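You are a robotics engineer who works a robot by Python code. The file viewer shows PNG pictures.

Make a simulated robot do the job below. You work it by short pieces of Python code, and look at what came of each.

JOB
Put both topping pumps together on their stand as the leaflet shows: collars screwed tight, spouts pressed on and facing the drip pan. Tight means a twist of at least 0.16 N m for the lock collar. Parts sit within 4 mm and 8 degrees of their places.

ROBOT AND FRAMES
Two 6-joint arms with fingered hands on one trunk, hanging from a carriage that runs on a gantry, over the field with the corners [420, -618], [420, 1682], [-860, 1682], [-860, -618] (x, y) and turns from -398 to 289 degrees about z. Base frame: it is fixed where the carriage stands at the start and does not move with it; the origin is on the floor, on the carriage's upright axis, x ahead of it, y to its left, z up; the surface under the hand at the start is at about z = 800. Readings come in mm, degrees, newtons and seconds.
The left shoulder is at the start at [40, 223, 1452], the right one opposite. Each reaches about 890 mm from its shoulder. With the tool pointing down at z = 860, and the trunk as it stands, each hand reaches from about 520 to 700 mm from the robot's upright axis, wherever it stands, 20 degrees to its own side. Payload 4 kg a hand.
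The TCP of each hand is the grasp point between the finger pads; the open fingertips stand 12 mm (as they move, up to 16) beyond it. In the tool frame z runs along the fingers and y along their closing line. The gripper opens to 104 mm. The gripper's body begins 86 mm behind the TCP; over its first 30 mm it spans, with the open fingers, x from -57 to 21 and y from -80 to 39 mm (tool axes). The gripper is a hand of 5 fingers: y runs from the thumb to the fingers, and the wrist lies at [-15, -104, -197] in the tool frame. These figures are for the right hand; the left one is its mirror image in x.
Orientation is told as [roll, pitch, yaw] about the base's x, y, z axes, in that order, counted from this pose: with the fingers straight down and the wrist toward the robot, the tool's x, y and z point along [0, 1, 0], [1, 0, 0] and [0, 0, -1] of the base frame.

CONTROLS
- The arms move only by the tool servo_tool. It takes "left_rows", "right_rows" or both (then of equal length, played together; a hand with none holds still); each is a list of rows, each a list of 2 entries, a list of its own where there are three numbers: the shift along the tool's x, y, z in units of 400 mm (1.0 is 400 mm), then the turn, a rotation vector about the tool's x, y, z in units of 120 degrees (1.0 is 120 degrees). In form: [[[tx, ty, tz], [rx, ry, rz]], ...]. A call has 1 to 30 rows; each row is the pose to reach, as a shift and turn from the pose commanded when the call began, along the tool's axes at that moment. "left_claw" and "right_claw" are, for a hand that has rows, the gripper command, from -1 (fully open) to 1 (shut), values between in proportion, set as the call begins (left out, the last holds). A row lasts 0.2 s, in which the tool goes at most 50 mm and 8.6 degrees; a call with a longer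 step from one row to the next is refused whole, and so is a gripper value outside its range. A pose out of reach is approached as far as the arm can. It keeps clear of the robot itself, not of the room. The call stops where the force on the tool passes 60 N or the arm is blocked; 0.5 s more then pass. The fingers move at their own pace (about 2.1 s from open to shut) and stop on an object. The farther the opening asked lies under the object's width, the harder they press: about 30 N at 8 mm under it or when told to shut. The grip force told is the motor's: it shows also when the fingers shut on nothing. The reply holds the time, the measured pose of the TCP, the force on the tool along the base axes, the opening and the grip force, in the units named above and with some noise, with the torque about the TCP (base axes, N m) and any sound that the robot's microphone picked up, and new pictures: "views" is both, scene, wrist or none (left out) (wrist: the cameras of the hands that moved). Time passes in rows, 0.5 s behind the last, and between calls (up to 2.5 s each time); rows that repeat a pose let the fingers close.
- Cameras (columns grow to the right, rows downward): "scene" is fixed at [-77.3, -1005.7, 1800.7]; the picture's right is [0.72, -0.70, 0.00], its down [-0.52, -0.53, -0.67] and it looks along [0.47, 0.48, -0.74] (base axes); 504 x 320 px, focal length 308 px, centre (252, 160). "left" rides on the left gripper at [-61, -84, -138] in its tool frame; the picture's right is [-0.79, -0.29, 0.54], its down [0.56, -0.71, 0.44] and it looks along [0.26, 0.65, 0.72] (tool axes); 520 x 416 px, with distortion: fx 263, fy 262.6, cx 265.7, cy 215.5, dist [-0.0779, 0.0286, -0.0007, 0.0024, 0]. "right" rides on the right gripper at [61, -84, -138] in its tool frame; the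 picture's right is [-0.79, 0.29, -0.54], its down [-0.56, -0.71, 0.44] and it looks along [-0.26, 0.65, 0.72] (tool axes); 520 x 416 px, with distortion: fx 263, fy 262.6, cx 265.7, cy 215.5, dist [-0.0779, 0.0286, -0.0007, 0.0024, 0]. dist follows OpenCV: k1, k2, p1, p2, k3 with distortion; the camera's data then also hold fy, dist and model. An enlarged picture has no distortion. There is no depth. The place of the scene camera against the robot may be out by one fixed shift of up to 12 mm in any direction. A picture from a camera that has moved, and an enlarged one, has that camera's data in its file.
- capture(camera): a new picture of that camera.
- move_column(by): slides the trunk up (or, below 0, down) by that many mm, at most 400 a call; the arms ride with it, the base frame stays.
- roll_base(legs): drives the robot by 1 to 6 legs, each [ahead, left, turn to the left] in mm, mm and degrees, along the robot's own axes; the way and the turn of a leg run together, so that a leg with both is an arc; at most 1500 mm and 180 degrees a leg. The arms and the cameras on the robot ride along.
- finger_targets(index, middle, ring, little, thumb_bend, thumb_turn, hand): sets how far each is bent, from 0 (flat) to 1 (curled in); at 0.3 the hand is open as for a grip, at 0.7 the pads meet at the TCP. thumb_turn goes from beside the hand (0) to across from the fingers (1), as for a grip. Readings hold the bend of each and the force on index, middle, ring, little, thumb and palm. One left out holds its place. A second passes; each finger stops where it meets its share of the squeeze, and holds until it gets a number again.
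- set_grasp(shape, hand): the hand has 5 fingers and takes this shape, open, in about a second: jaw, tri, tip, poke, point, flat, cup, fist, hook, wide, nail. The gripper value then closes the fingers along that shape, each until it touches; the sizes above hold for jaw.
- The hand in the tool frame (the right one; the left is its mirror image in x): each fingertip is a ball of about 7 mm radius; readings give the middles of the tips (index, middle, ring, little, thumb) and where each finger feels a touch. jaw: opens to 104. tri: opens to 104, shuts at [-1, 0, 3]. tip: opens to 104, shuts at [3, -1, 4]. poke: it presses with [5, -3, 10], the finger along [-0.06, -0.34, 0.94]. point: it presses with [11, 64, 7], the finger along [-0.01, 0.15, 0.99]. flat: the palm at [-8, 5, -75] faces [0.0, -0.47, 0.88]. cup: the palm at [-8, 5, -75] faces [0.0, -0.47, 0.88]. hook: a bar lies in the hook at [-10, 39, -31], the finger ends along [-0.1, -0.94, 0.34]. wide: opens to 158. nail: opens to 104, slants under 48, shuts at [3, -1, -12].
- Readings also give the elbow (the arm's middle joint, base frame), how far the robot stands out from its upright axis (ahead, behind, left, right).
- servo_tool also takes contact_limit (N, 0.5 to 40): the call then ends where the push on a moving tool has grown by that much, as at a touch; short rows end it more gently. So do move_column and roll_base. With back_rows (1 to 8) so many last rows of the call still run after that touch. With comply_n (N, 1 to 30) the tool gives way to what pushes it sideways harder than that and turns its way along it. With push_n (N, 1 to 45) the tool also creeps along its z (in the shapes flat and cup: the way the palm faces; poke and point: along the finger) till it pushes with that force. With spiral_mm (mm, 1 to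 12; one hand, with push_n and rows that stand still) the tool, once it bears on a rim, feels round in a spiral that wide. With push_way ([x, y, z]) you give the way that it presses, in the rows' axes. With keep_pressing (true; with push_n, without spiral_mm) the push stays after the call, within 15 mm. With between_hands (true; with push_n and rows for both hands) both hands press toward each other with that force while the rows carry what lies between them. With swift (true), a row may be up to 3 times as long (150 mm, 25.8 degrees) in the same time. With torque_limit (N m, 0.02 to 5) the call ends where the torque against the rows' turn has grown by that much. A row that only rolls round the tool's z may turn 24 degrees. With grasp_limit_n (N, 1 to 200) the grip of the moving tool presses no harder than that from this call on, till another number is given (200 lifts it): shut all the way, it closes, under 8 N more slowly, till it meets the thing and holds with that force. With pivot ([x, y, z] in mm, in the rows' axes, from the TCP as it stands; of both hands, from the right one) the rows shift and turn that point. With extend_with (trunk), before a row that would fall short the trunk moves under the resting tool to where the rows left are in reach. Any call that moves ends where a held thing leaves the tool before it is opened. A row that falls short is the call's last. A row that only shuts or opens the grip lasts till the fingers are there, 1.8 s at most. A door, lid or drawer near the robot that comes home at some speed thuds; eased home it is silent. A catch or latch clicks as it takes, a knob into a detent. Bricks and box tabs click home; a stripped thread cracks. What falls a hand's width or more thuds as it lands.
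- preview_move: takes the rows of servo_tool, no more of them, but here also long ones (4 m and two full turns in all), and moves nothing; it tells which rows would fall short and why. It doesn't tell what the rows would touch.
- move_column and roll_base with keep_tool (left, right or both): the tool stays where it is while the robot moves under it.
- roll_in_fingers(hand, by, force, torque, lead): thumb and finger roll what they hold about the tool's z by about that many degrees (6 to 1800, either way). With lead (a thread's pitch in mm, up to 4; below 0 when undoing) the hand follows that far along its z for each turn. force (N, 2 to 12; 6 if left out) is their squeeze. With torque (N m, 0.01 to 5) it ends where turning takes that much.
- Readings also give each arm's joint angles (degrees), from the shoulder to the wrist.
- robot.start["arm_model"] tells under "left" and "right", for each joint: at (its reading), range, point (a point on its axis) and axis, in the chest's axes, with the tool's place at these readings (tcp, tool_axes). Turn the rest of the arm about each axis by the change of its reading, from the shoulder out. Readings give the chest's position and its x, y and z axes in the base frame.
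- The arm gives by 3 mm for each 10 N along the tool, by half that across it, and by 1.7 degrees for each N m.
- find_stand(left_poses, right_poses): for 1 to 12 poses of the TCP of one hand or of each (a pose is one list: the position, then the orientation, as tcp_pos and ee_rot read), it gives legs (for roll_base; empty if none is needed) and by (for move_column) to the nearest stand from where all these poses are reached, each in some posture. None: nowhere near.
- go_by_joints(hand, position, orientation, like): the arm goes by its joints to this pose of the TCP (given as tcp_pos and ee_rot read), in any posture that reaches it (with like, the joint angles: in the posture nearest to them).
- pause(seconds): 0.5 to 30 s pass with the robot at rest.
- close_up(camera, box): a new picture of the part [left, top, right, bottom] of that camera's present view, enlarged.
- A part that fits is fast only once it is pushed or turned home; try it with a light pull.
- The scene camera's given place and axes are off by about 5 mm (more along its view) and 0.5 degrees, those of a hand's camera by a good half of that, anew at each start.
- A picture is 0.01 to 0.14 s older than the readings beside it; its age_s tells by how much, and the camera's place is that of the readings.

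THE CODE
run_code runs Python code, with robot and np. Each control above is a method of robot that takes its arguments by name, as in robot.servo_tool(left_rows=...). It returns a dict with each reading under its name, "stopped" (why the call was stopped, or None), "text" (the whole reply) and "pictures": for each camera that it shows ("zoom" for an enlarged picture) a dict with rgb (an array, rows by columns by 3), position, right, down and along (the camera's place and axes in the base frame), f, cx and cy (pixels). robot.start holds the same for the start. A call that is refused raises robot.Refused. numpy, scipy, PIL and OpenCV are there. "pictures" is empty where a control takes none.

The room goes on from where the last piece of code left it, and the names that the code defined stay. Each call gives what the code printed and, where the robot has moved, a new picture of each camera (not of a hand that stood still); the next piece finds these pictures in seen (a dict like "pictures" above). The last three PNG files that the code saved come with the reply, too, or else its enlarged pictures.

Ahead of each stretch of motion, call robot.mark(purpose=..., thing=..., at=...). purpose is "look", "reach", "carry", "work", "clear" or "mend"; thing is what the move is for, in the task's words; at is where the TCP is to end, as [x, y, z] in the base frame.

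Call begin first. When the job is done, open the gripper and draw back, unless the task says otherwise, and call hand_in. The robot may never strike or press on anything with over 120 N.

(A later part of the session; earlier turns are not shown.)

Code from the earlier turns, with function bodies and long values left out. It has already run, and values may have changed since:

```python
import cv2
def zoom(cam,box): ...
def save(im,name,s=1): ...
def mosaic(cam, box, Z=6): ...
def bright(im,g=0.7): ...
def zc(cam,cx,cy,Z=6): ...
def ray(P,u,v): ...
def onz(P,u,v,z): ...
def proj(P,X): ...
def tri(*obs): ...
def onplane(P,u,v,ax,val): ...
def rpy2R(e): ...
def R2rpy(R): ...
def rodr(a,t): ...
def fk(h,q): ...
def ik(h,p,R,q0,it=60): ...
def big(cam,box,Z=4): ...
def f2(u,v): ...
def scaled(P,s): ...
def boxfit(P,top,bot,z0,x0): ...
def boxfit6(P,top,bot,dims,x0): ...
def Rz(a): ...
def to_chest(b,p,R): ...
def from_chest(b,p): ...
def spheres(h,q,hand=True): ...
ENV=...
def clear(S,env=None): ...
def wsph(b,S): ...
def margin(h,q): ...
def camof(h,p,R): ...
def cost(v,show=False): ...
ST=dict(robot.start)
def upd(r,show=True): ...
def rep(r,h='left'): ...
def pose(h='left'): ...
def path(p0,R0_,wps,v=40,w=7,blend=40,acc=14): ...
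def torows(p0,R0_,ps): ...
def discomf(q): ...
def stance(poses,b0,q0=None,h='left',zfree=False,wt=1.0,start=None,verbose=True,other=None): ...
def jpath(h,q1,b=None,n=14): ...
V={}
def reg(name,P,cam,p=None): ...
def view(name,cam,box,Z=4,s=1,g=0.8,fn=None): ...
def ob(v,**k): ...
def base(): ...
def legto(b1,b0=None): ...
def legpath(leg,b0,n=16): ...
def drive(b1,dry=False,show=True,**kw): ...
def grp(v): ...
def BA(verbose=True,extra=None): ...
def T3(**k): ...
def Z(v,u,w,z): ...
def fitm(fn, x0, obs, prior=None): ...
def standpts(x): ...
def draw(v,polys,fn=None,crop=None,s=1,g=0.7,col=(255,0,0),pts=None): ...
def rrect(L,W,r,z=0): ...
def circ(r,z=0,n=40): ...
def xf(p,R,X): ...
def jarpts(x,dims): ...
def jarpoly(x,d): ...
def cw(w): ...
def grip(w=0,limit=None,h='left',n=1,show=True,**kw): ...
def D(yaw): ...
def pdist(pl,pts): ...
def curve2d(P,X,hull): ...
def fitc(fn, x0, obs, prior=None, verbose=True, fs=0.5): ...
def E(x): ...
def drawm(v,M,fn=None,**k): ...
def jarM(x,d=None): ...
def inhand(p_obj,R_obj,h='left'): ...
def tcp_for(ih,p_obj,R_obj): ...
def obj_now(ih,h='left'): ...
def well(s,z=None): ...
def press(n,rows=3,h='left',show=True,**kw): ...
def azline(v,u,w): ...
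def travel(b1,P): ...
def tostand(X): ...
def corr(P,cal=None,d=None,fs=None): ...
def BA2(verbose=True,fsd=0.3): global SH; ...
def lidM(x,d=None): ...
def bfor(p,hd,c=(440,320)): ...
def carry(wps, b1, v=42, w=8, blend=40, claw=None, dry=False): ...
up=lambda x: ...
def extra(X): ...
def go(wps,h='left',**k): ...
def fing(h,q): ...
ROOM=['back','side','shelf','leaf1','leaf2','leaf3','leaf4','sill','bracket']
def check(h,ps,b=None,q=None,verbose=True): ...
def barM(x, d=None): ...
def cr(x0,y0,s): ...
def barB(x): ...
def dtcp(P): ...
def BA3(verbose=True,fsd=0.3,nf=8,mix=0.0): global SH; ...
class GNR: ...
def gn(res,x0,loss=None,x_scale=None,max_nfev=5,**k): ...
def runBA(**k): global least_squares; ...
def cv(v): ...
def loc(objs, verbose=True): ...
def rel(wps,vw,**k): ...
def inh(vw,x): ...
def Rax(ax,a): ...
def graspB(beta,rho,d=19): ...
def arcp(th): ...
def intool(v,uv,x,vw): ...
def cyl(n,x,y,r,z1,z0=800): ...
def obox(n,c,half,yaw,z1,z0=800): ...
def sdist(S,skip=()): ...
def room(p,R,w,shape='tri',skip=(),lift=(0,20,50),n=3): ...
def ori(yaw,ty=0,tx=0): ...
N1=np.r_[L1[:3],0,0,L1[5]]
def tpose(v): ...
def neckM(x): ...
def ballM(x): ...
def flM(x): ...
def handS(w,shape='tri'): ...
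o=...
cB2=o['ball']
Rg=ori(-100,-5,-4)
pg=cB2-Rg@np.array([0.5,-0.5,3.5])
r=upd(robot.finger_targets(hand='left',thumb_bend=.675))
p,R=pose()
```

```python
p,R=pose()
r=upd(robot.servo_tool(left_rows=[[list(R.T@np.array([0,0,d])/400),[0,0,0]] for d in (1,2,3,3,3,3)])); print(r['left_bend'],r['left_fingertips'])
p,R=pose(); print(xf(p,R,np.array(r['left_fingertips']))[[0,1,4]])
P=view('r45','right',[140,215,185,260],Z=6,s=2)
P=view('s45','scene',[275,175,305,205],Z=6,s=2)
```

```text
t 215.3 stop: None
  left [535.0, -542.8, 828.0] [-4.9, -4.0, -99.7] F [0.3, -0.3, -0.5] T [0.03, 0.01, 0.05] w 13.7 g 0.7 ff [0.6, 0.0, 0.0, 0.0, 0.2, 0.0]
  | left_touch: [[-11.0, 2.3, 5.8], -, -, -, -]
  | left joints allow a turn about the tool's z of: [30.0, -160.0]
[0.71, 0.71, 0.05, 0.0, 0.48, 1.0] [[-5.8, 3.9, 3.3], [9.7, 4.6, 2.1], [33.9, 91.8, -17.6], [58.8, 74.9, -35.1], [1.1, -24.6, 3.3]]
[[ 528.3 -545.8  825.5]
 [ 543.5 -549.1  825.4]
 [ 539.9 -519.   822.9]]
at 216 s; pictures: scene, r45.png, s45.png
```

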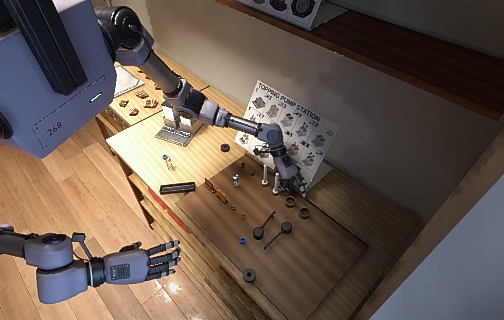

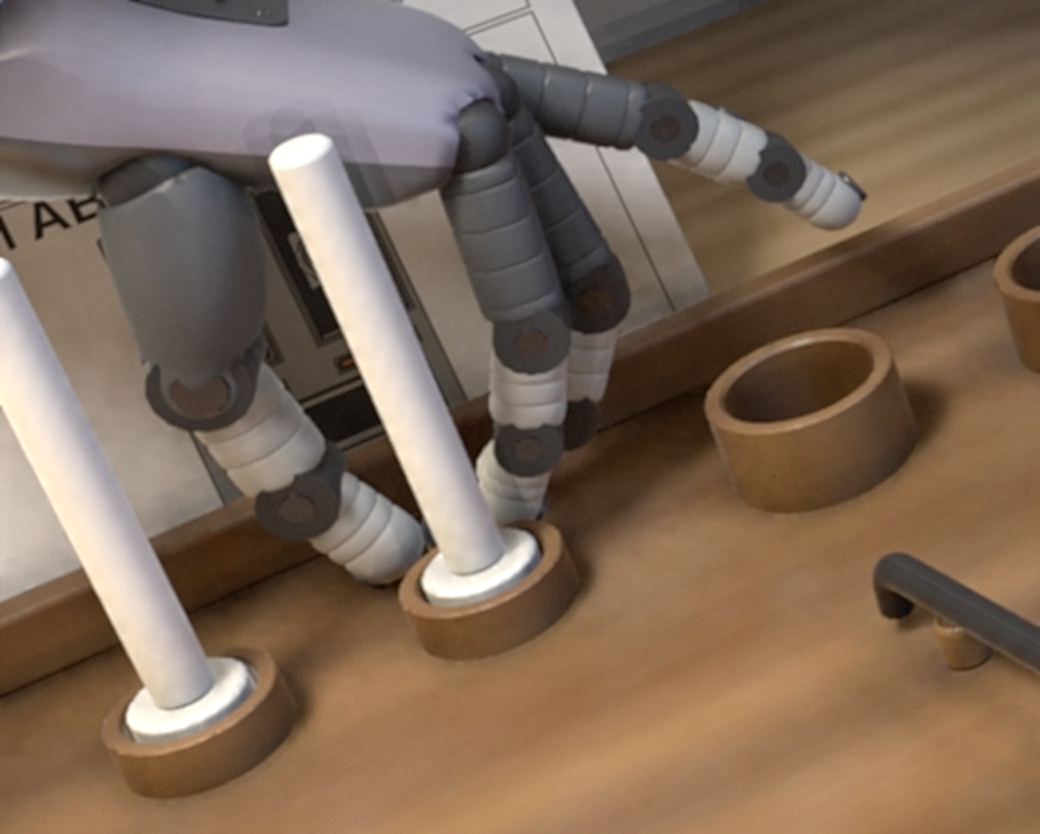

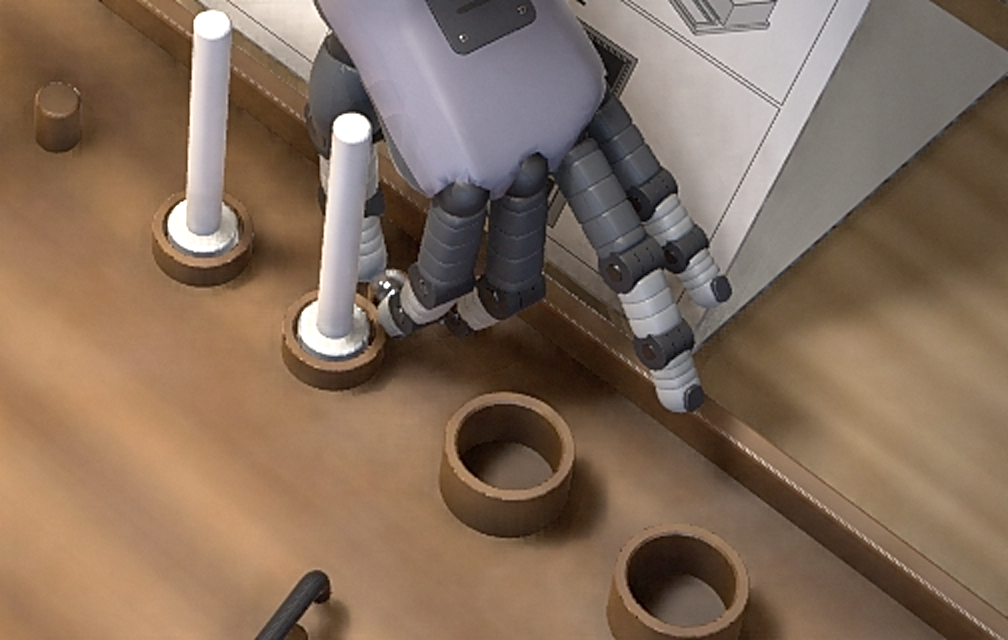

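```python
P=V['s45']; im=bright(P['rgb'],0.7)[200:400,270:470]; save(cv2.resize(im,None,fx=5,fy=5,interpolation=cv2.INTER_CUBIC),'a.png')
print(proj(cv('s45'),np.array([[509.8,-532.35,826.4],[509.75,-532.75,927.4],[509.7,-473.1,927.7],[535.2,-542.5,821]])))
p,R=pose(); print(proj(cv('s45'),xf(p,R,np.array(ST['left_fingertips']))))
P=view('l45','left',[215,205,345,335],Z=6,s=1.3)
```

```text
[[332.2 323. ]
 [351.6 124.9]
 [212.7  21.4]
 [405.7 307.7]]
[[400.2 316.7]
 [438.4 297. ]
 [677.7 392. ]
 [708.5 290.2]
 [363.3 256.4]]
at 216 s; pictures: a.png, l45.png
```

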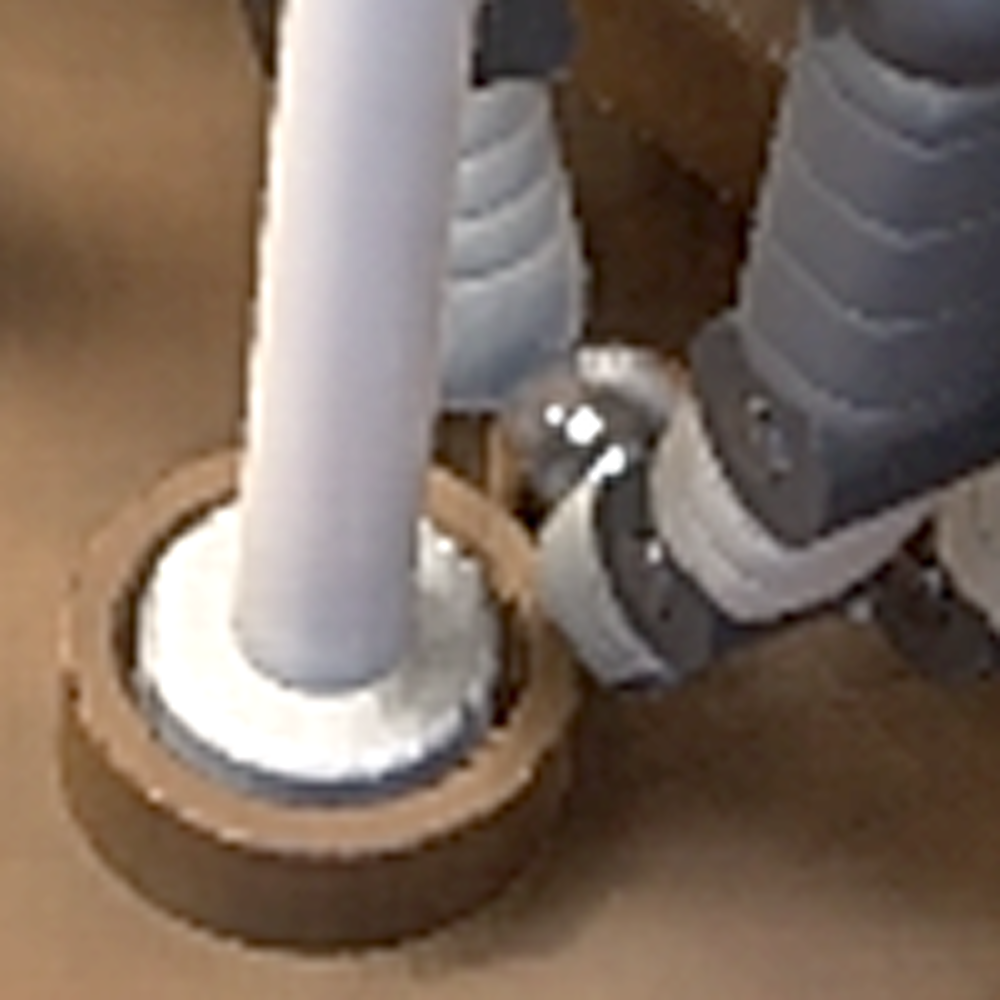

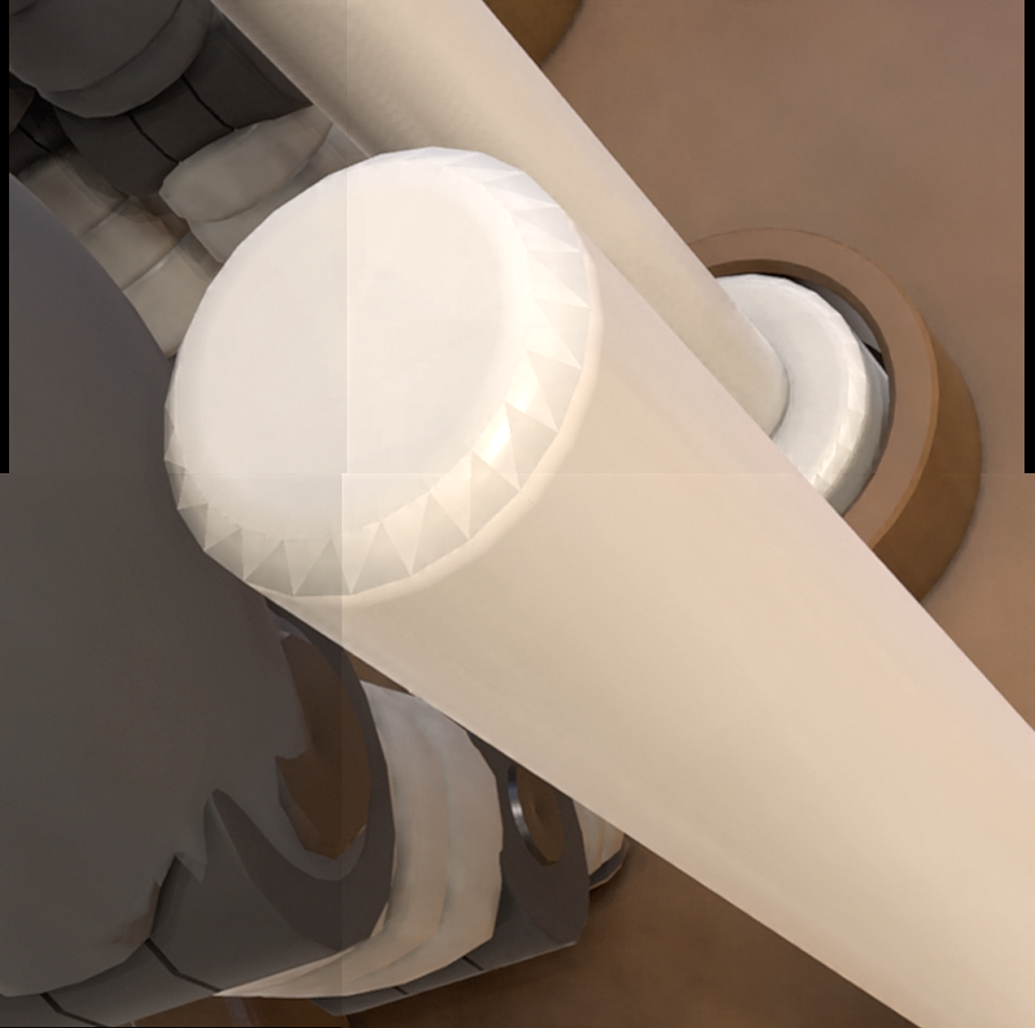

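```python
cB2=Z('s45',270+603/5-1.8,200+462/5-5,821); print(cB2,np.linalg.norm(cB2[:2]-[509.8,-532.35]))
p,R=pose(); print(R.T@(cB2-p))
for yaw in (-82,-88,-94,-100):
  for ty in (-3,-5):
    for bx in (1,-1.5):
        R=ori(yaw,ty,-4); pp=cB2-R@np.array([bx,5.0,3.5])
        tips=np.array([[-7,22,4.2],[10,22,4],[-1.5,-13,2.6],[-7.3,17.5,4],[10,15.5,4.5]])
        W=xf(pp,R,tips)
        print(yaw,ty,bx,'holder gap',np.round(np.linalg.norm(W[:,:2]-[509.8,-532.35],axis=1)-24.5,1),'z',np.round(W[:,2]-821,1),[c for c in room(pp,R,22,'trif',lift=(0,10,20,40,60,80),n=4,skip=('h2',))])
```

```text
[ 537.5 -532.9  821. ] 27.7055865672002
[  1.3 -10.7   6.2]
-82 -3 1 holder gap [ 4.4 17.7  3.9  1.  14.8] z [ 0.9  0.2 -0.2  0.8 -0.7] [(3.3, 'rod2'), (5.3, 'rod1'), (7.1, 'rail'), (11.2, 'leaflet')]
-82 -3 -1.5 holder gap [ 6.1 19.9  6.1  2.9 17.1] z [ 0.8  0.1 -0.4  0.7 -0.9] [(4.7, 'rail'), (5.8, 'rod2'), (7.3, 'rod1'), (9.0, 'leaflet')]
-82 -5 1 holder gap [ 4.4 17.7  3.9  1.  14.7] z [ 1.2 -0.1 -0.1  1.1 -1. ] [(6.3, 'rod2'), (6.7, 'rail'), (6.7, 'rod1'), (9.0, 'leaflet')]
-82 -5 -1.5 holder gap [ 6.1 19.9  6.1  2.9 17.1] z [ 1.  -0.3 -0.4  0.9 -1.3] [(4.3, 'rail'), (6.8, 'leaflet'), (8.6, 'rod2'), (8.8, 'rod1')]
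-88 -3 1 holder gap [ 2.5 16.6  5.6 -0.6 14.1] z [ 0.9  0.2 -0.2  0.8 -0.7] [(3.0, 'rod2'), (8.8, 'rail'), (9.6, 'rod1'), (15.0, 'h1')]
-88 -3 -1.5 holder gap [ 4.4 18.8  7.7  1.5 16.4] z [ 0.8  0.1 -0.4  0.7 -0.9] [(5.4, 'rod2'), (6.4, 'rail'), (11.8, 'rod1'), (14.6, 'leaflet')]
-88 -5 1 holder gap [ 2.5 16.6  5.6 -0.6 14. ] z [ 1.2 -0.1 -0.1  1.1 -1. ] [(5.8, 'rod2'), (8.4, 'rail'), (11.2, 'rod1'), (14.6, 'leaflet')]
-88 -5 -1.5 holder gap [ 4.4 18.8  7.7  1.5 16.4] z [ 1.  -0.3 -0.4  0.9 -1.3] [(5.9, 'rail'), (8.2, 'rod2'), (12.3, 'leaflet'), (13.4, 'rod1')]
-94 -3 1 holder gap [ 0.6 15.4  7.3 -2.2 13.3] z [ 0.9  0.2 -0.2  0.8 -0.7] [(2.5, 'rod2'), (10.6, 'rail'), (14.3, 'rod1'), (17.1, 'h1')]
-94 -3 -1.5 holder gap [ 2.6 17.7  9.3  0.  15.7] z [ 0.8  0.1 -0.4  0.7 -0.9] [(5.0, 'rod2'), (8.2, 'rail'), (16.6, 'rod1'), (18.8, 'h1')]
-94 -5 1 holder gap [ 0.6 15.4  7.3 -2.1 13.2] z [ 1.2 -0.1 -0.1  1.1 -1. ] [(5.4, 'rod2'), (10.1, 'rail'), (15.9, 'rod1'), (17.4, 'h1')]
-94 -5 -1.5 holder gap [ 2.6 17.7  9.3  0.1 15.6] z [ 1.  -0.3 -0.4  0.9 -1.3] [(7.8, 'rail'), (7.9, 'rod2'), (18.3, 'rod1'), (18.5, 'leaflet')]
-100 -3 1 holder gap [-1.3 14.   8.9 -3.7 12.4] z [ 0.9  0.2 -0.2  0.8 -0.7] [(2.2, 'rod2'), (12.6, 'rail'), (19.1, 'rod1'), (19.6, 'h1')]
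-100 -3 -1.5 holder gap [ 0.8 16.4 10.8 -1.4 14.8] z [ 0.8  0.1 -0.4  0.7 -0.9] [(4.7, 'rod2'), (10.1, 'rail'), (21.6, 'h1'), (21.6, 'rod1')]
-100 -5 1 holder gap [-1.3 14.   8.9 -3.7 12.3] z [ 1.2 -0.1 -0.1  1.1 -1. ] [(5.0, 'rod2'), (11.8, 'rail'), (19.9, 'h1'), (20.8, 'rod1')]
-100 -5 -1.5 holder gap [ 0.8 16.4 10.8 -1.4 14.8] z [ 1.  -0.3 -0.4  0.9 -1.3] [(7.5, 'rod2'), (9.7, 'rail'), (21.9, 'h1'), (23.3, 'rod1')]
at 216 s; pictures: none, as the robot has not moved
```

```python
cB2=np.array([536.8,-533.4,821]); Rg=ori(-89,-4,-3); BT=np.array([0,5.0,3.5]); pg=cB2-Rg@BT
robot.mark(purpose='mend',thing='second ball',at=[float(v) for v in pg])
p,R=pose()
r=go([(p+[1,0,14],R),(pg+[0,0,24],Rg)],v=10,w=4,blend=6,grasp_limit_n=7)
r=upd(robot.finger_targets(hand='left',index=.585,middle=.585,thumb_bend=.652)); print(r['left_bend'],r['left_fingertips'])
P=view('l46','left',[215,205,365,355],Z=6,s=1.1)
P=view('s46','scene',[275,175,305,205],Z=6,s=2)
```

```text
Traceback (most recent call last):
  File "code125", line 4, in <module>
    r=go([(p+[1,0,14],R),(pg+[0,0,24],Rg)],v=10,w=4,blend=6,grasp_limit_n=7)
  File "code63", line 5, in go
    p0=pose(h)[0]; r=_go(wps,h=h,**k)
                     ~~~^^^^^^^^^^^^^
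  File "code17", line 58, in go
    if e>3 or worst[0]<5: raise Exception('unsafe path %s %s %s'%(e,mm,worst))
                          ^^^^^^^^^^^^^^^^^^^^^^^^^^^^^^^^^^^^^^^^^^^^^^^^^^^^
Exception: unsafe path 0.006483731704494978 47.37202501368844 (2.0, 'leaf1', 9)
at 216 s; pictures: none, as the robot has not moved
```

```python
print(ROOM)
ENV['leaf1']=([616,-615,800],[800,-190,870]); ENV['leaf0']=([593,-615,800],[800,-190,822]); ENV['leaf05']=([603,-615,800],[800,-190,843])
ROOM=list(ROOM)+['leaf0','leaf05']
p,R=pose()
r=go([(p+[1,0,14],R),(pg+[0,0,24],Rg)],v=10,w=4,blend=6,grasp_limit_n=7)
r=upd(robot.finger_targets(hand='left',index=.585,middle=.585,thumb_bend=.652)); print(r['left_bend'],r['left_fingertips'])
P=view('l46','left',[215,205,365,355],Z=6,s=1.1)
P=view('s46','scene',[275,175,305,205],Z=6,s=2)
```

```text
['back', 'side', 'shelf', 'leaf1', 'leaf2', 'leaf3', 'leaf4', 'sill', 'bracket', 'bracket2']
t 217.0 stop: None
  left [536.3, -528.2, 846.3] [-3.9, -3.0, -88.8] F [0.6, -0.3, 0.5] T [0.0, 0.0, 0.0] w 14.9 g 0.1 ff [0.0, 0.0, 0.1, 0.0, 0.0, 0.0]
  | left joints allow a turn about the tool's z of: [60.0, -170.0]
   err [-0.6  0.  -1.9] ang 0.11
t 218.3 stop: None
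  left [536.8, -528.4, 846.4] [-4.0, -2.9, -88.8] F [-0.1, -0.3, -0.5] T [0.02, 0.01, -0.01] w 10.9 g 0.1 ff [0.0, 0.1, 0.1, 0.0, 0.0, 0.1]
[0.67, 0.67, 0.05, 0.0, 0.65, 1.0] [[-7.5, 12.7, 2.9], [10.4, 13.1, 2.8], [33.9, 91.8, -17.6], [58.8, 74.9, -35.1], [-1.2, -13.6, 2.4]]
at 218 s; pictures: scene, left, l46.png, s46.png
```

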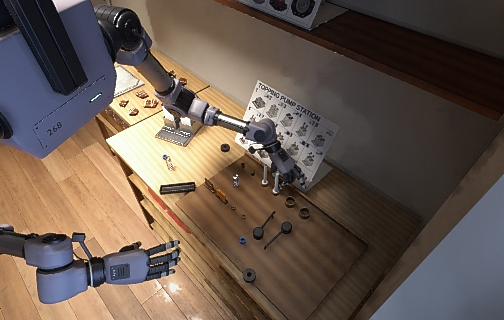

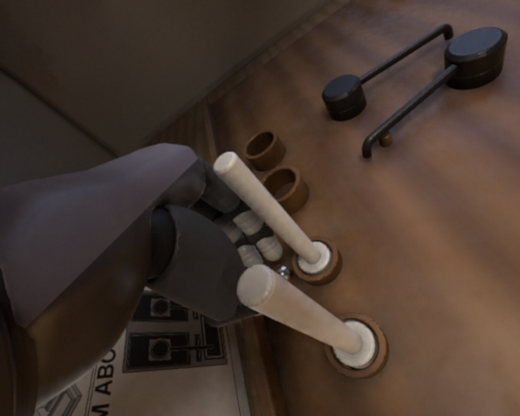

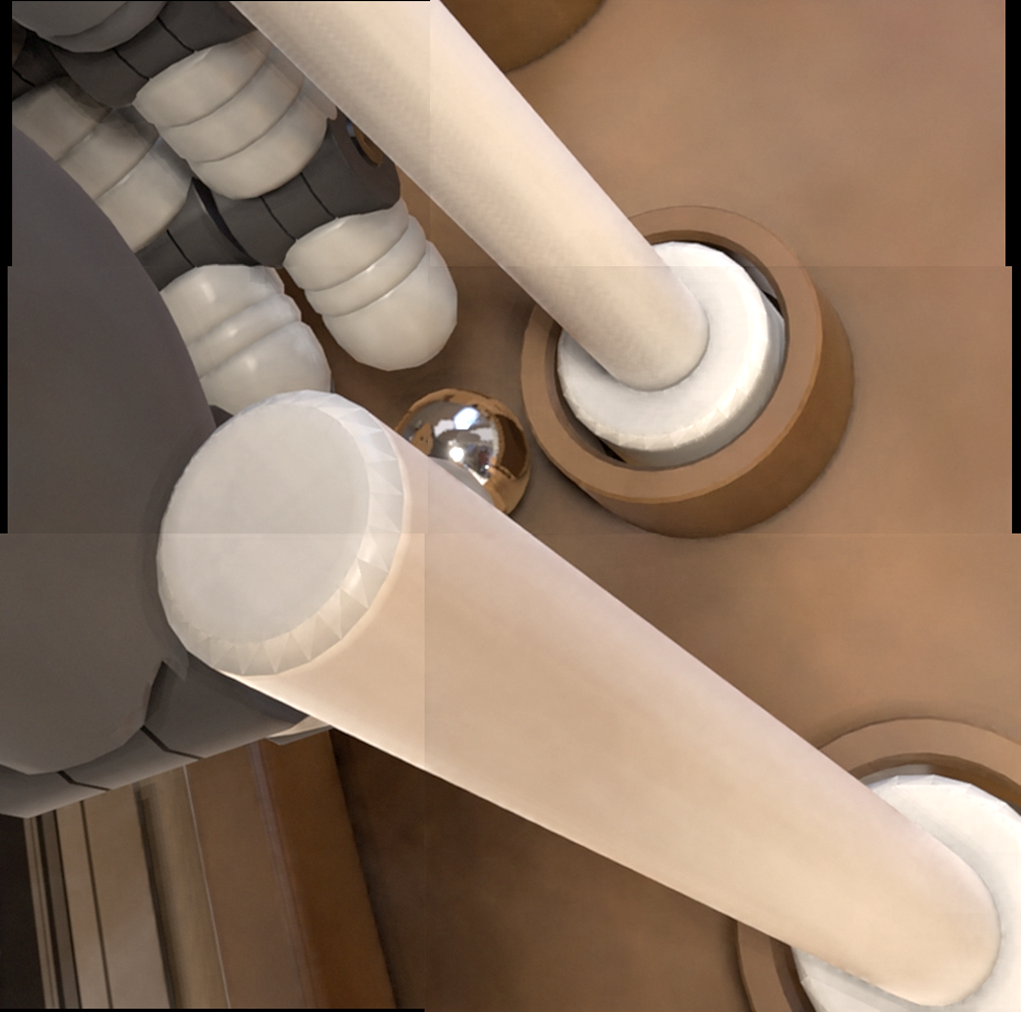

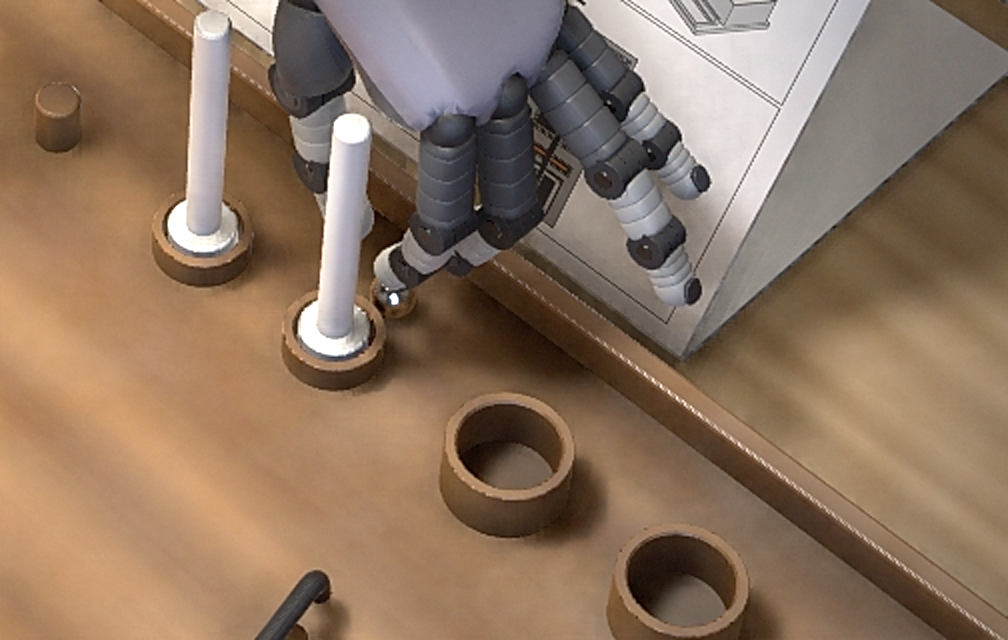

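```python
o=loc(dict(ball=dict(fn=ballM,x=cB2,sd=[5,5,0.3],obs=[('l46','Pc',(458,460))]),
 rod1=dict(fn=ballM,x=np.array([509.7,-473.1,927.7]),sd=[.5,.5,.5],obs=[('l46','Pc',(268,520))]),
 h2=dict(fn=ballM,x=np.array([509.8,-532.35,826.4]),sd=[.3,.3,.3],obs=[('l46','Pc',(664,345))])))
cB2=o['ball']; pt,Rt=tpose('l46'); print(pt,Rt.T@(cB2-pt))
r=upd(robot.pause(seconds=1.0)); print(r['left_bend'],r['left_fingertips'])
```

```text
ball [537.18, -535.19, 821.0] sd [0.47, 0.53, 0.3]
rod1 [509.77, -473.02, 927.69] sd [0.37, 0.38, 0.44]
h2 [509.76, -532.3, 826.36] sd [0.27, 0.28, 0.29]
[ 536.9 -528.6  846.6] [ 1.9  5.2 25.8]
t 219.3 stop: None
  left [536.7, -528.4, 846.3] [-4.0, -2.9, -88.8] F [0.3, 0.1, 0.4] T [0.02, 0.03, 0.01] w 19.0 g 0.0 ff [0.1, 0.0, 0.1, 0.0, 0.1, 0.1]
[0.59, 0.58, 0.05, 0.0, 0.66, 1.0] [[-7.1, 21.2, 3.1], [10.5, 22.2, 3.7], [33.9, 91.8, -17.6], [58.8, 74.9, -35.1], [-1.2, -13.6, 2.4]]
at 219 s; pictures: scene, left
```

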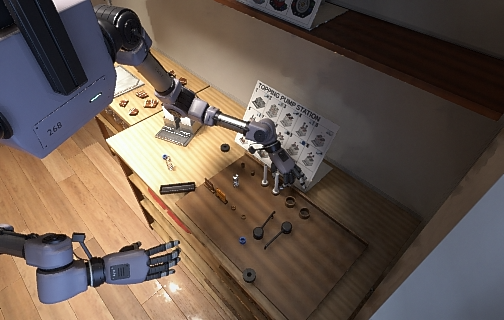

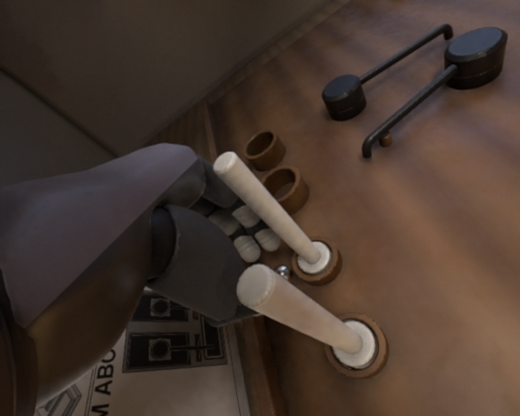

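```python
pg=cB2-Rg@np.array([0.3,4.8,2.8]); print(pg,room(pg,Rg,22,'trif',lift=(0,10,20),n=4))
r=rel([(pg+[0,0,8],Rg),(pg,Rg)],'l46',v=3.5,contact_limit=2,blend=4); print(r['left_fingertips'])
p,R=pose(); print(xf(p,R,np.array(r['left_fingertips']))[[0,1,4]], R.T@(cB2-p))
P=view('s47','scene',[275,175,305,205],Z=6,s=2)
```

```text
[ 537.  -530.2  823.6] [(0.4, 'h2'), (5.5, 'rod2'), (8.5, 'rail'), (13.0, 'rod1')]
t 221.2 stop: None
  left [536.3, -528.8, 823.0] [-4.2, -3.0, -88.8] F [-0.5, -0.1, -0.9] T [0.0, 0.02, -0.01] w 21.2 g 0.1 ff [0.0, 0.0, 0.1, 0.0, 0.1, 0.0]
  | left joints allow a turn about the tool's z of: [50.0, -160.0]
   err [-0.5  1.2 -0.3] ang 0.22
[[-8.0, 23.1, 4.2], [10.6, 23.1, 3.9], [33.9, 91.8, -17.6], [58.8, 74.9, -35.1], [-1.2, -13.6, 2.4]]
[[ 528.5 -552.2  820.6]
 [ 547.1 -551.9  819.5]
 [ 534.6 -515.4  820. ]] [0.9 6.3 2.3]
at 221 s; pictures: scene, left, s47.png
```

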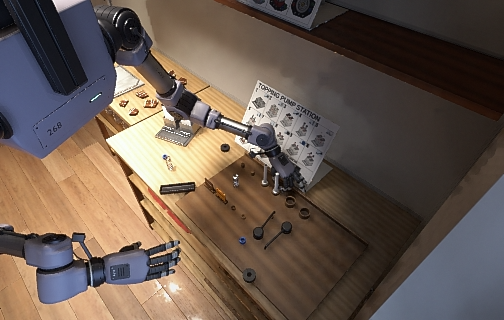

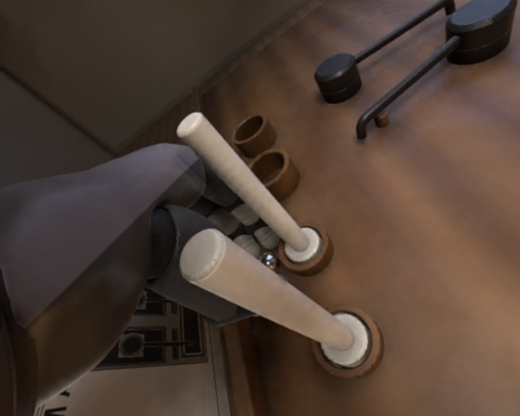

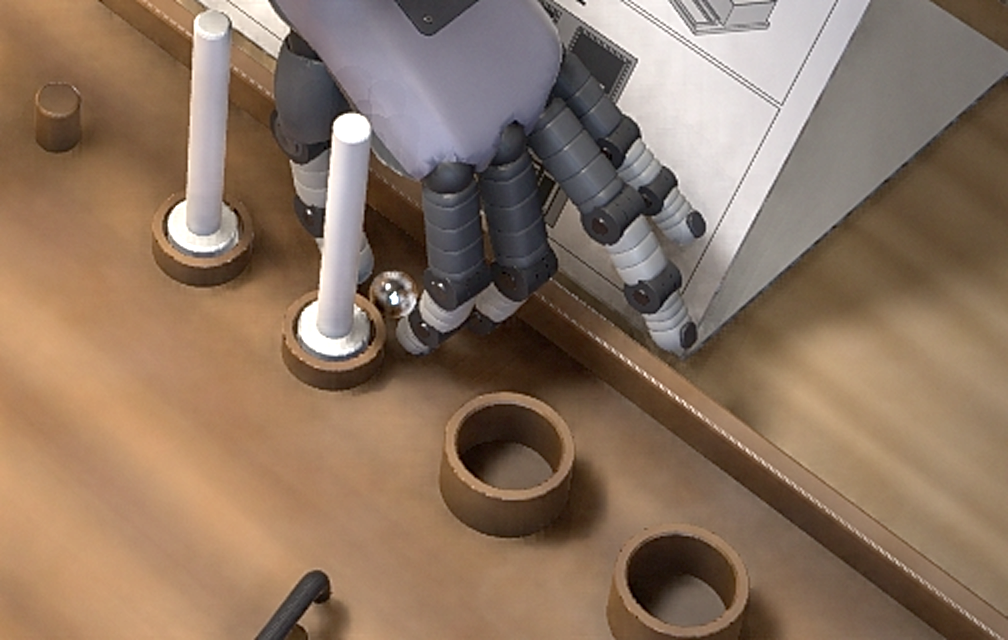

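```python
P=view('l47','left',[230,200,350,300],Z=6,s=1.5)
```

```text
at 221 s; pictures: l47.png
```

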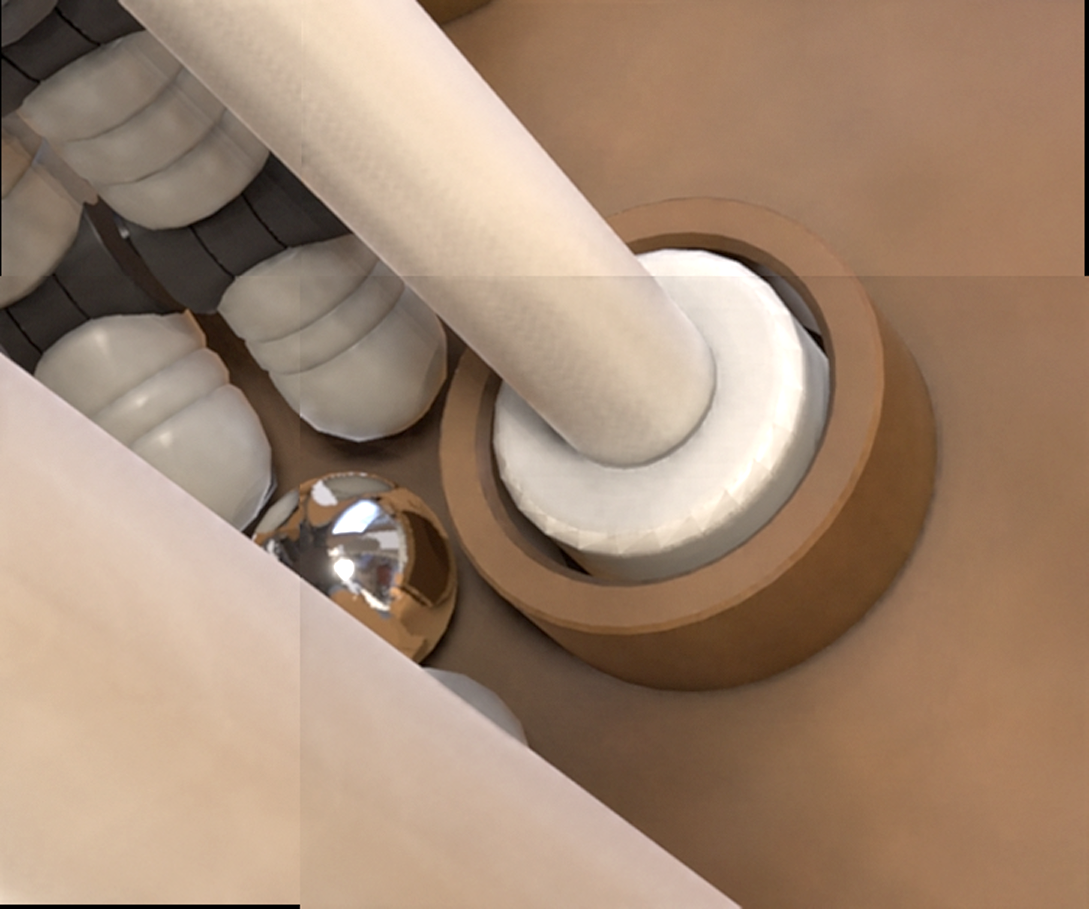

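```python
def hM(x): return dict(rim=circ(17.4)+x[:3])
o=loc(dict(ball=dict(fn=ballM,x=cB2,sd=[1,1,0.3],obs=[('l47','Pc',(351,579))]),
 h2=dict(fn=hM,x=np.array([510.1,-532.5,824]),sd=[1,1,1],obs=[('l47','rim',[(700,198),(800,228),(882,340),(860,480),(740,598),(620,632),(500,595),(441,470),(455,375)])])))
pt,Rt=tpose('l47'); print(pt,Rt.T@(o['ball']-pt),Rt.T@(o['h2']-pt))
```

```text
ball [536.62, -534.2, 820.94] sd [0.64, 0.72, 0.3]
h2 [510.15, -533.84, 821.82] sd [0.58, 0.71, 0.9]
[ 536.8 -528.6  824.6] [0.  5.4 4. ] [-26.4   4.5   5. ]
at 221 s; pictures: none, as the robot has not moved
```

```python
r=upd(robot.servo_tool(left_rows=[[[1/400,1.2/400,0.4/400],[0,0,0]],[[2/400,2.4/400,0.8/400],[0,0,0]]])); 
r=upd(robot.finger_targets(hand='left',index=.69,middle=.69,thumb_bend=.69)); print(r['left_bend'],r['left_fingertips'])
P=view('l48','left',[230,200,350,300],Z=6,s=1.5)
```

```text
t 222.0 stop: None
  left [538.1, -531.7, 824.4] [-4.0, -2.9, -88.6] F [0.4, -0.6, 1.9] T [0.04, 0.04, -0.04] w 21.2 g 1.2 ff [0.0, 0.0, 0.0, 0.0, 1.7, 0.0]
  | left_touch: [-, -, -, -, [-5.3, -15.3, 11.6]]
  | left joints allow a turn about the tool's z of: [50.0, -160.0]
t 223.3 stop: None
  left [539.6, -534.3, 824.4] [-4.0, -3.1, -88.7] F [-0.1, -0.5, 3.4] T [-0.02, -0.02, -0.03] w 11.0 g 4.6 ff [2.8, 2.2, 0.0, 0.0, 3.5, 0.0]
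  | left_touch: [[-5.0, 15.6, 5.0], [14.1, 17.7, 12.6], -, -, [-1.9, 1.3, 2.7]]
[0.58, 0.59, 0.05, 0.0, 0.71, 1.0] [[-7.3, 21.0, 4.2], [9.9, 19.8, 5.6], [33.9, 91.8, -17.6], [58.8, 74.9, -35.1], [-1.8, -3.8, 0.3]]
at 223 s; pictures: scene, left, l48.png
```

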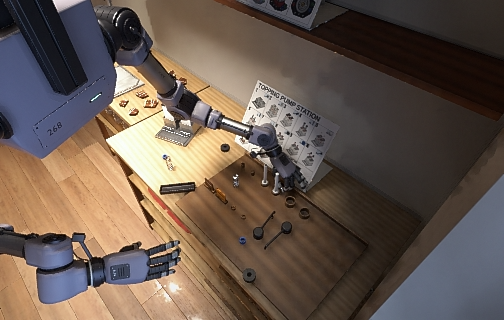

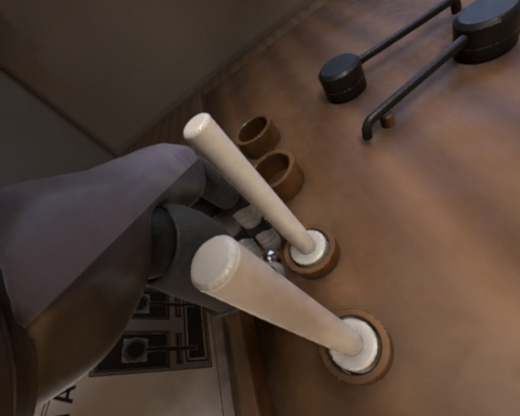

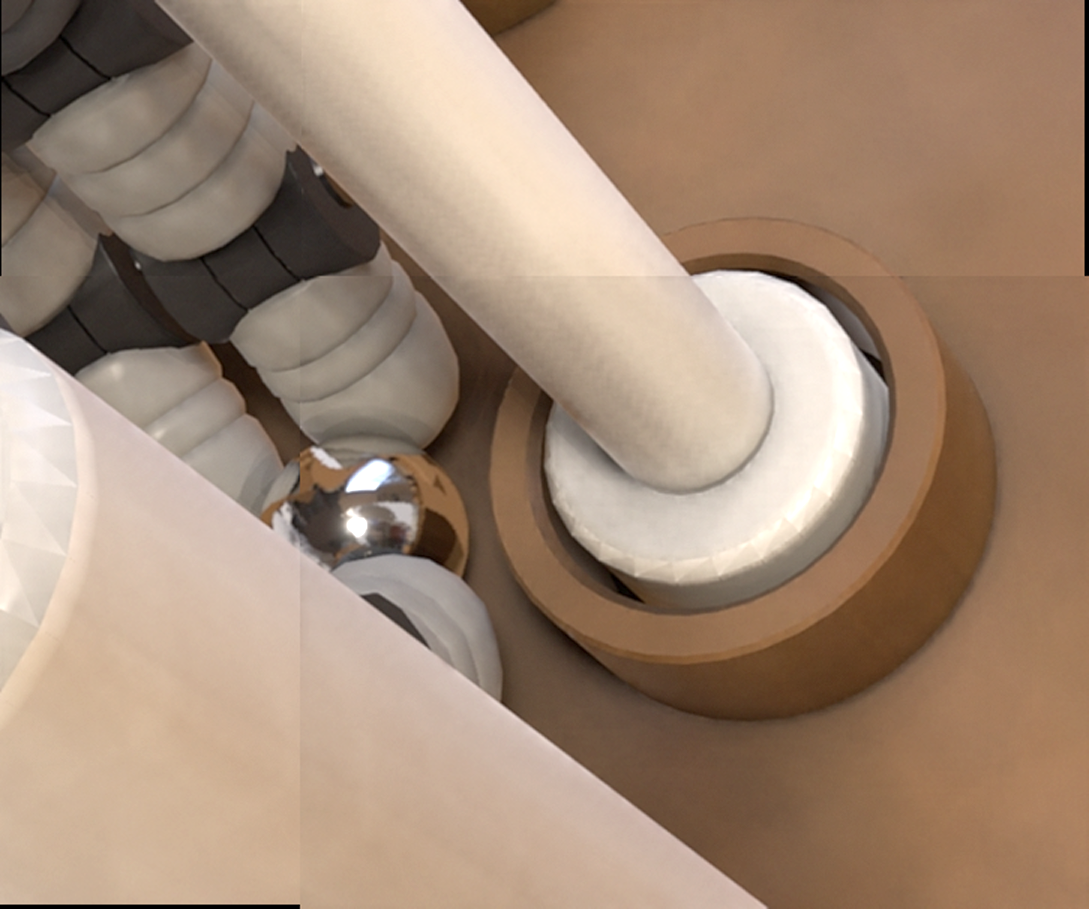

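```python
pt,Rt=tpose('l48'); print(pt,Rt.T@(Z('l48',363,540,821)-pt))
p,R=pose()
r=upd(robot.servo_tool(left_rows=[[list(R.T@np.array([0,0,d])/400),[0,0,0]] for d in (0.8,1.8,3,4,5,5,5)])); print(r['left_bend'],r['left_fingertips'])
P=view('l49','left',[230,200,350,300],Z=6,s=1.5)
```

```text
[ 539.5 -533.8  824.5] [-2.   7.7  4.1]
t 224.8 stop: None
  left [539.2, -531.5, 828.0] [-4.0, -3.0, -88.6] F [-0.1, 0.4, 0.5] T [-0.01, -0.02, 0.02] w 11.1 g 2.6 ff [2.3, 0.0, 0.0, 0.0, 2.3, 0.1]
  | left_touch: [[-5.1, 16.3, 5.1], -, -, -, [-2.8, 1.2, 3.1]]
  | left joints allow a turn about the tool's z of: [50.0, -160.0]
[0.59, 0.6, 0.05, 0.0, 0.69, 1.0] [[-7.3, 21.0, 4.2], [10.1, 18.9, 5.4], [33.9, 91.8, -17.6], [58.8, 74.9, -35.1], [-1.8, -6.0, 0.0]]
at 225 s; pictures: scene, l49.png
```

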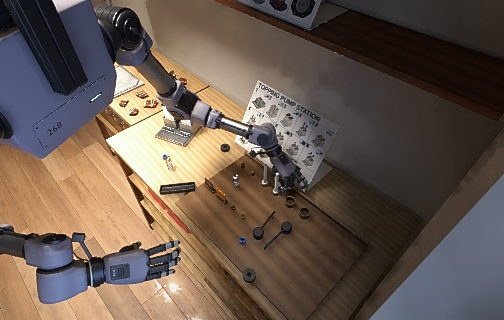

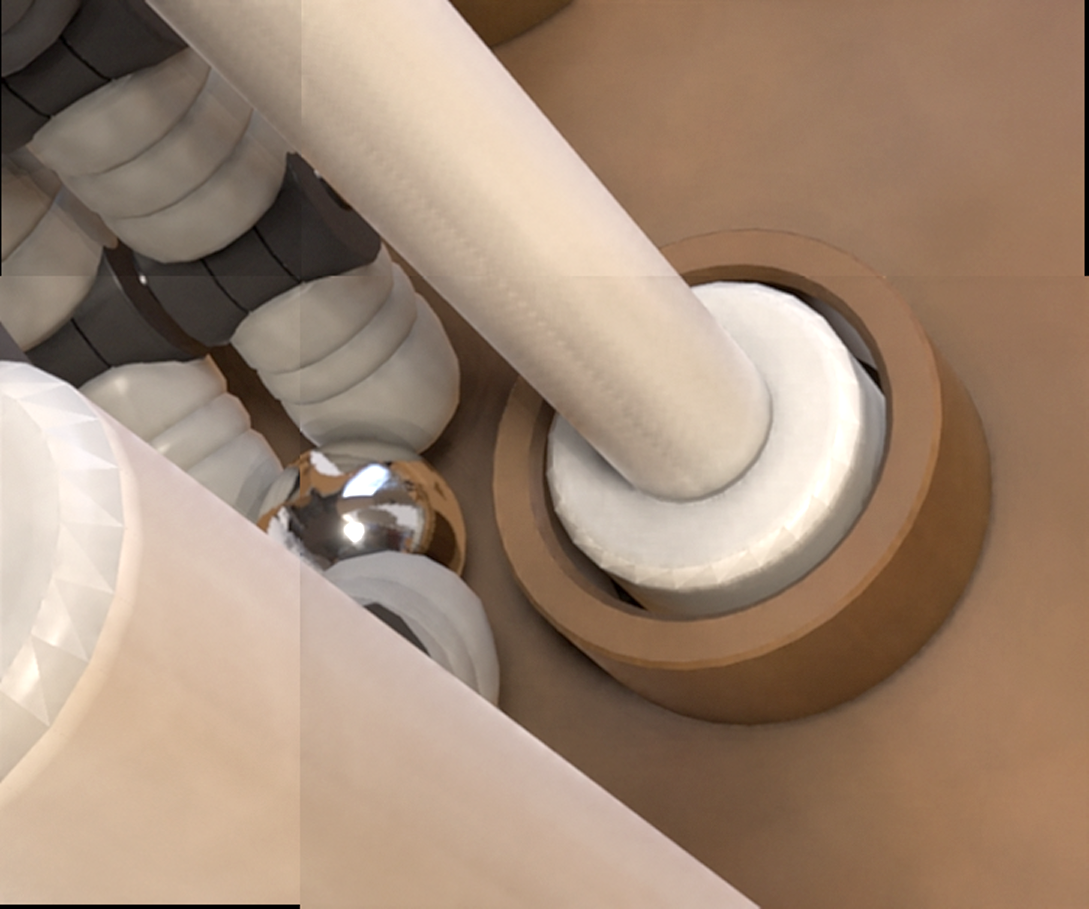

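```python
r=upd(robot.finger_targets(hand='left',middle=.66)); print(r['left_bend'],r['left_fingertips'])
P=view('l50','left',[230,200,350,300],Z=6,s=1.5)
```

```text
t 225.7 stop: None
  left [539.2, -531.7, 828.1] [-4.1, -3.0, -88.6] F [-0.2, 0.0, 0.0] T [0.02, 0.0, 0.02] w 11.9 g 1.7 ff [0.7, 1.2, 0.0, 0.0, 1.8, 0.1]
  | left_touch: [[-5.4, 13.4, 5.6], [5.1, 10.6, 4.8], -, -, [-2.7, -1.3, 3.8]]
[0.6, 0.64, 0.05, 0.0, 0.68, 1.0] [[-6.4, 19.6, 4.7], [11.0, 14.5, 4.2], [33.9, 91.8, -17.6], [58.8, 74.9, -35.1], [-1.9, -8.1, 0.2]]
at 226 s; pictures: scene, l50.png
```

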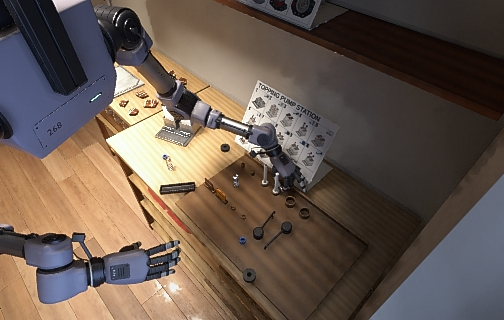

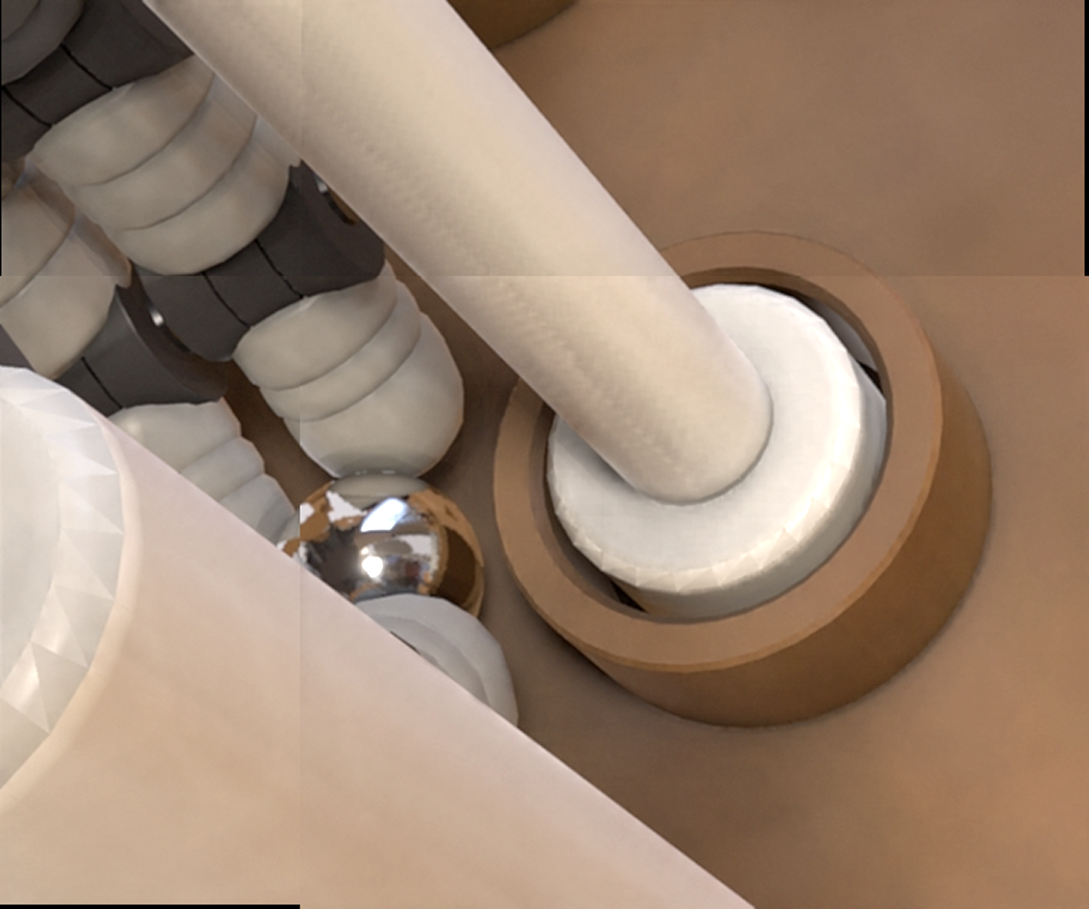

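```python
def ballin(v,u,w):
    pt,Rt=tpose(v); C=cv(v); o_=Rt.T@(C['position']-pt); d=Rt.T@(Z(v,u,w,700)-C['position']); d/=np.linalg.norm(d)
    tips=np.array(ST['left_fingertips'])[[0,1,4]]
    for zt in (2,3,4,5,6):
        b=o_+d*(zt-o_[2])/d[2]; print(np.round(b,1),np.round(np.linalg.norm(tips-b,axis=1),1))
ballin('l50',379,580)
tgt=np.array([N1[0],N1[1],958.5+10]); Rd=ori(-75,0,-6)
robot.mark(purpose='carry',thing='second ball',at=[float(v) for v in tgt+[0,0,6]])
p,R=pose()
r=go([(p+[1,0,22],R)],v=4,acc=2); print(r['left_bend'],r['left_fingertips'])
P=view('l51','left',[230,200,350,300],Z=6,s=1.5)
```

```text
[-3.   2.7  2. ] [17.5 18.5 11. ]
[-2.6  3.3  3. ] [16.8 17.6 11.7]
[-2.2  3.9  4. ] [16.3 16.9 12.6]
[-1.7  4.5  5. ] [15.8 16.2 13.5]
[-1.3  5.2  6. ] [15.4 15.5 14.5]
t 227.1 stop: stopped in row 5 (left hand): the held thing left the tool; the commanded pose is now the measured one
  left [539.8, -532.6, 837.1] [-4.0, -3.0, -88.6] F [0.1, 0.1, 0.5] T [-0.01, -0.02, -0.02] w 9.1 g 0.1 ff [0.0, 0.0, 0.0, 0.0, 0.0, 0.0]
  | left joints allow a turn about the tool's z of: [50.0, -160.0]
  | stopped in row 5 (left hand): the held thing left the tool; the commanded pose is now the measured one
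   err [ -0.4  -0.9 -13. ] ang 0.10
[0.62, 0.66, 0.05, 0.0, 0.69, 1.0] [[-6.8, 16.5, 5.0], [11.0, 11.8, 3.9], [33.9, 91.8, -17.6], [58.8, 74.9, -35.1], [-2.1, -6.6, 0.7]]
at 227 s; pictures: scene, left, l51.png
```

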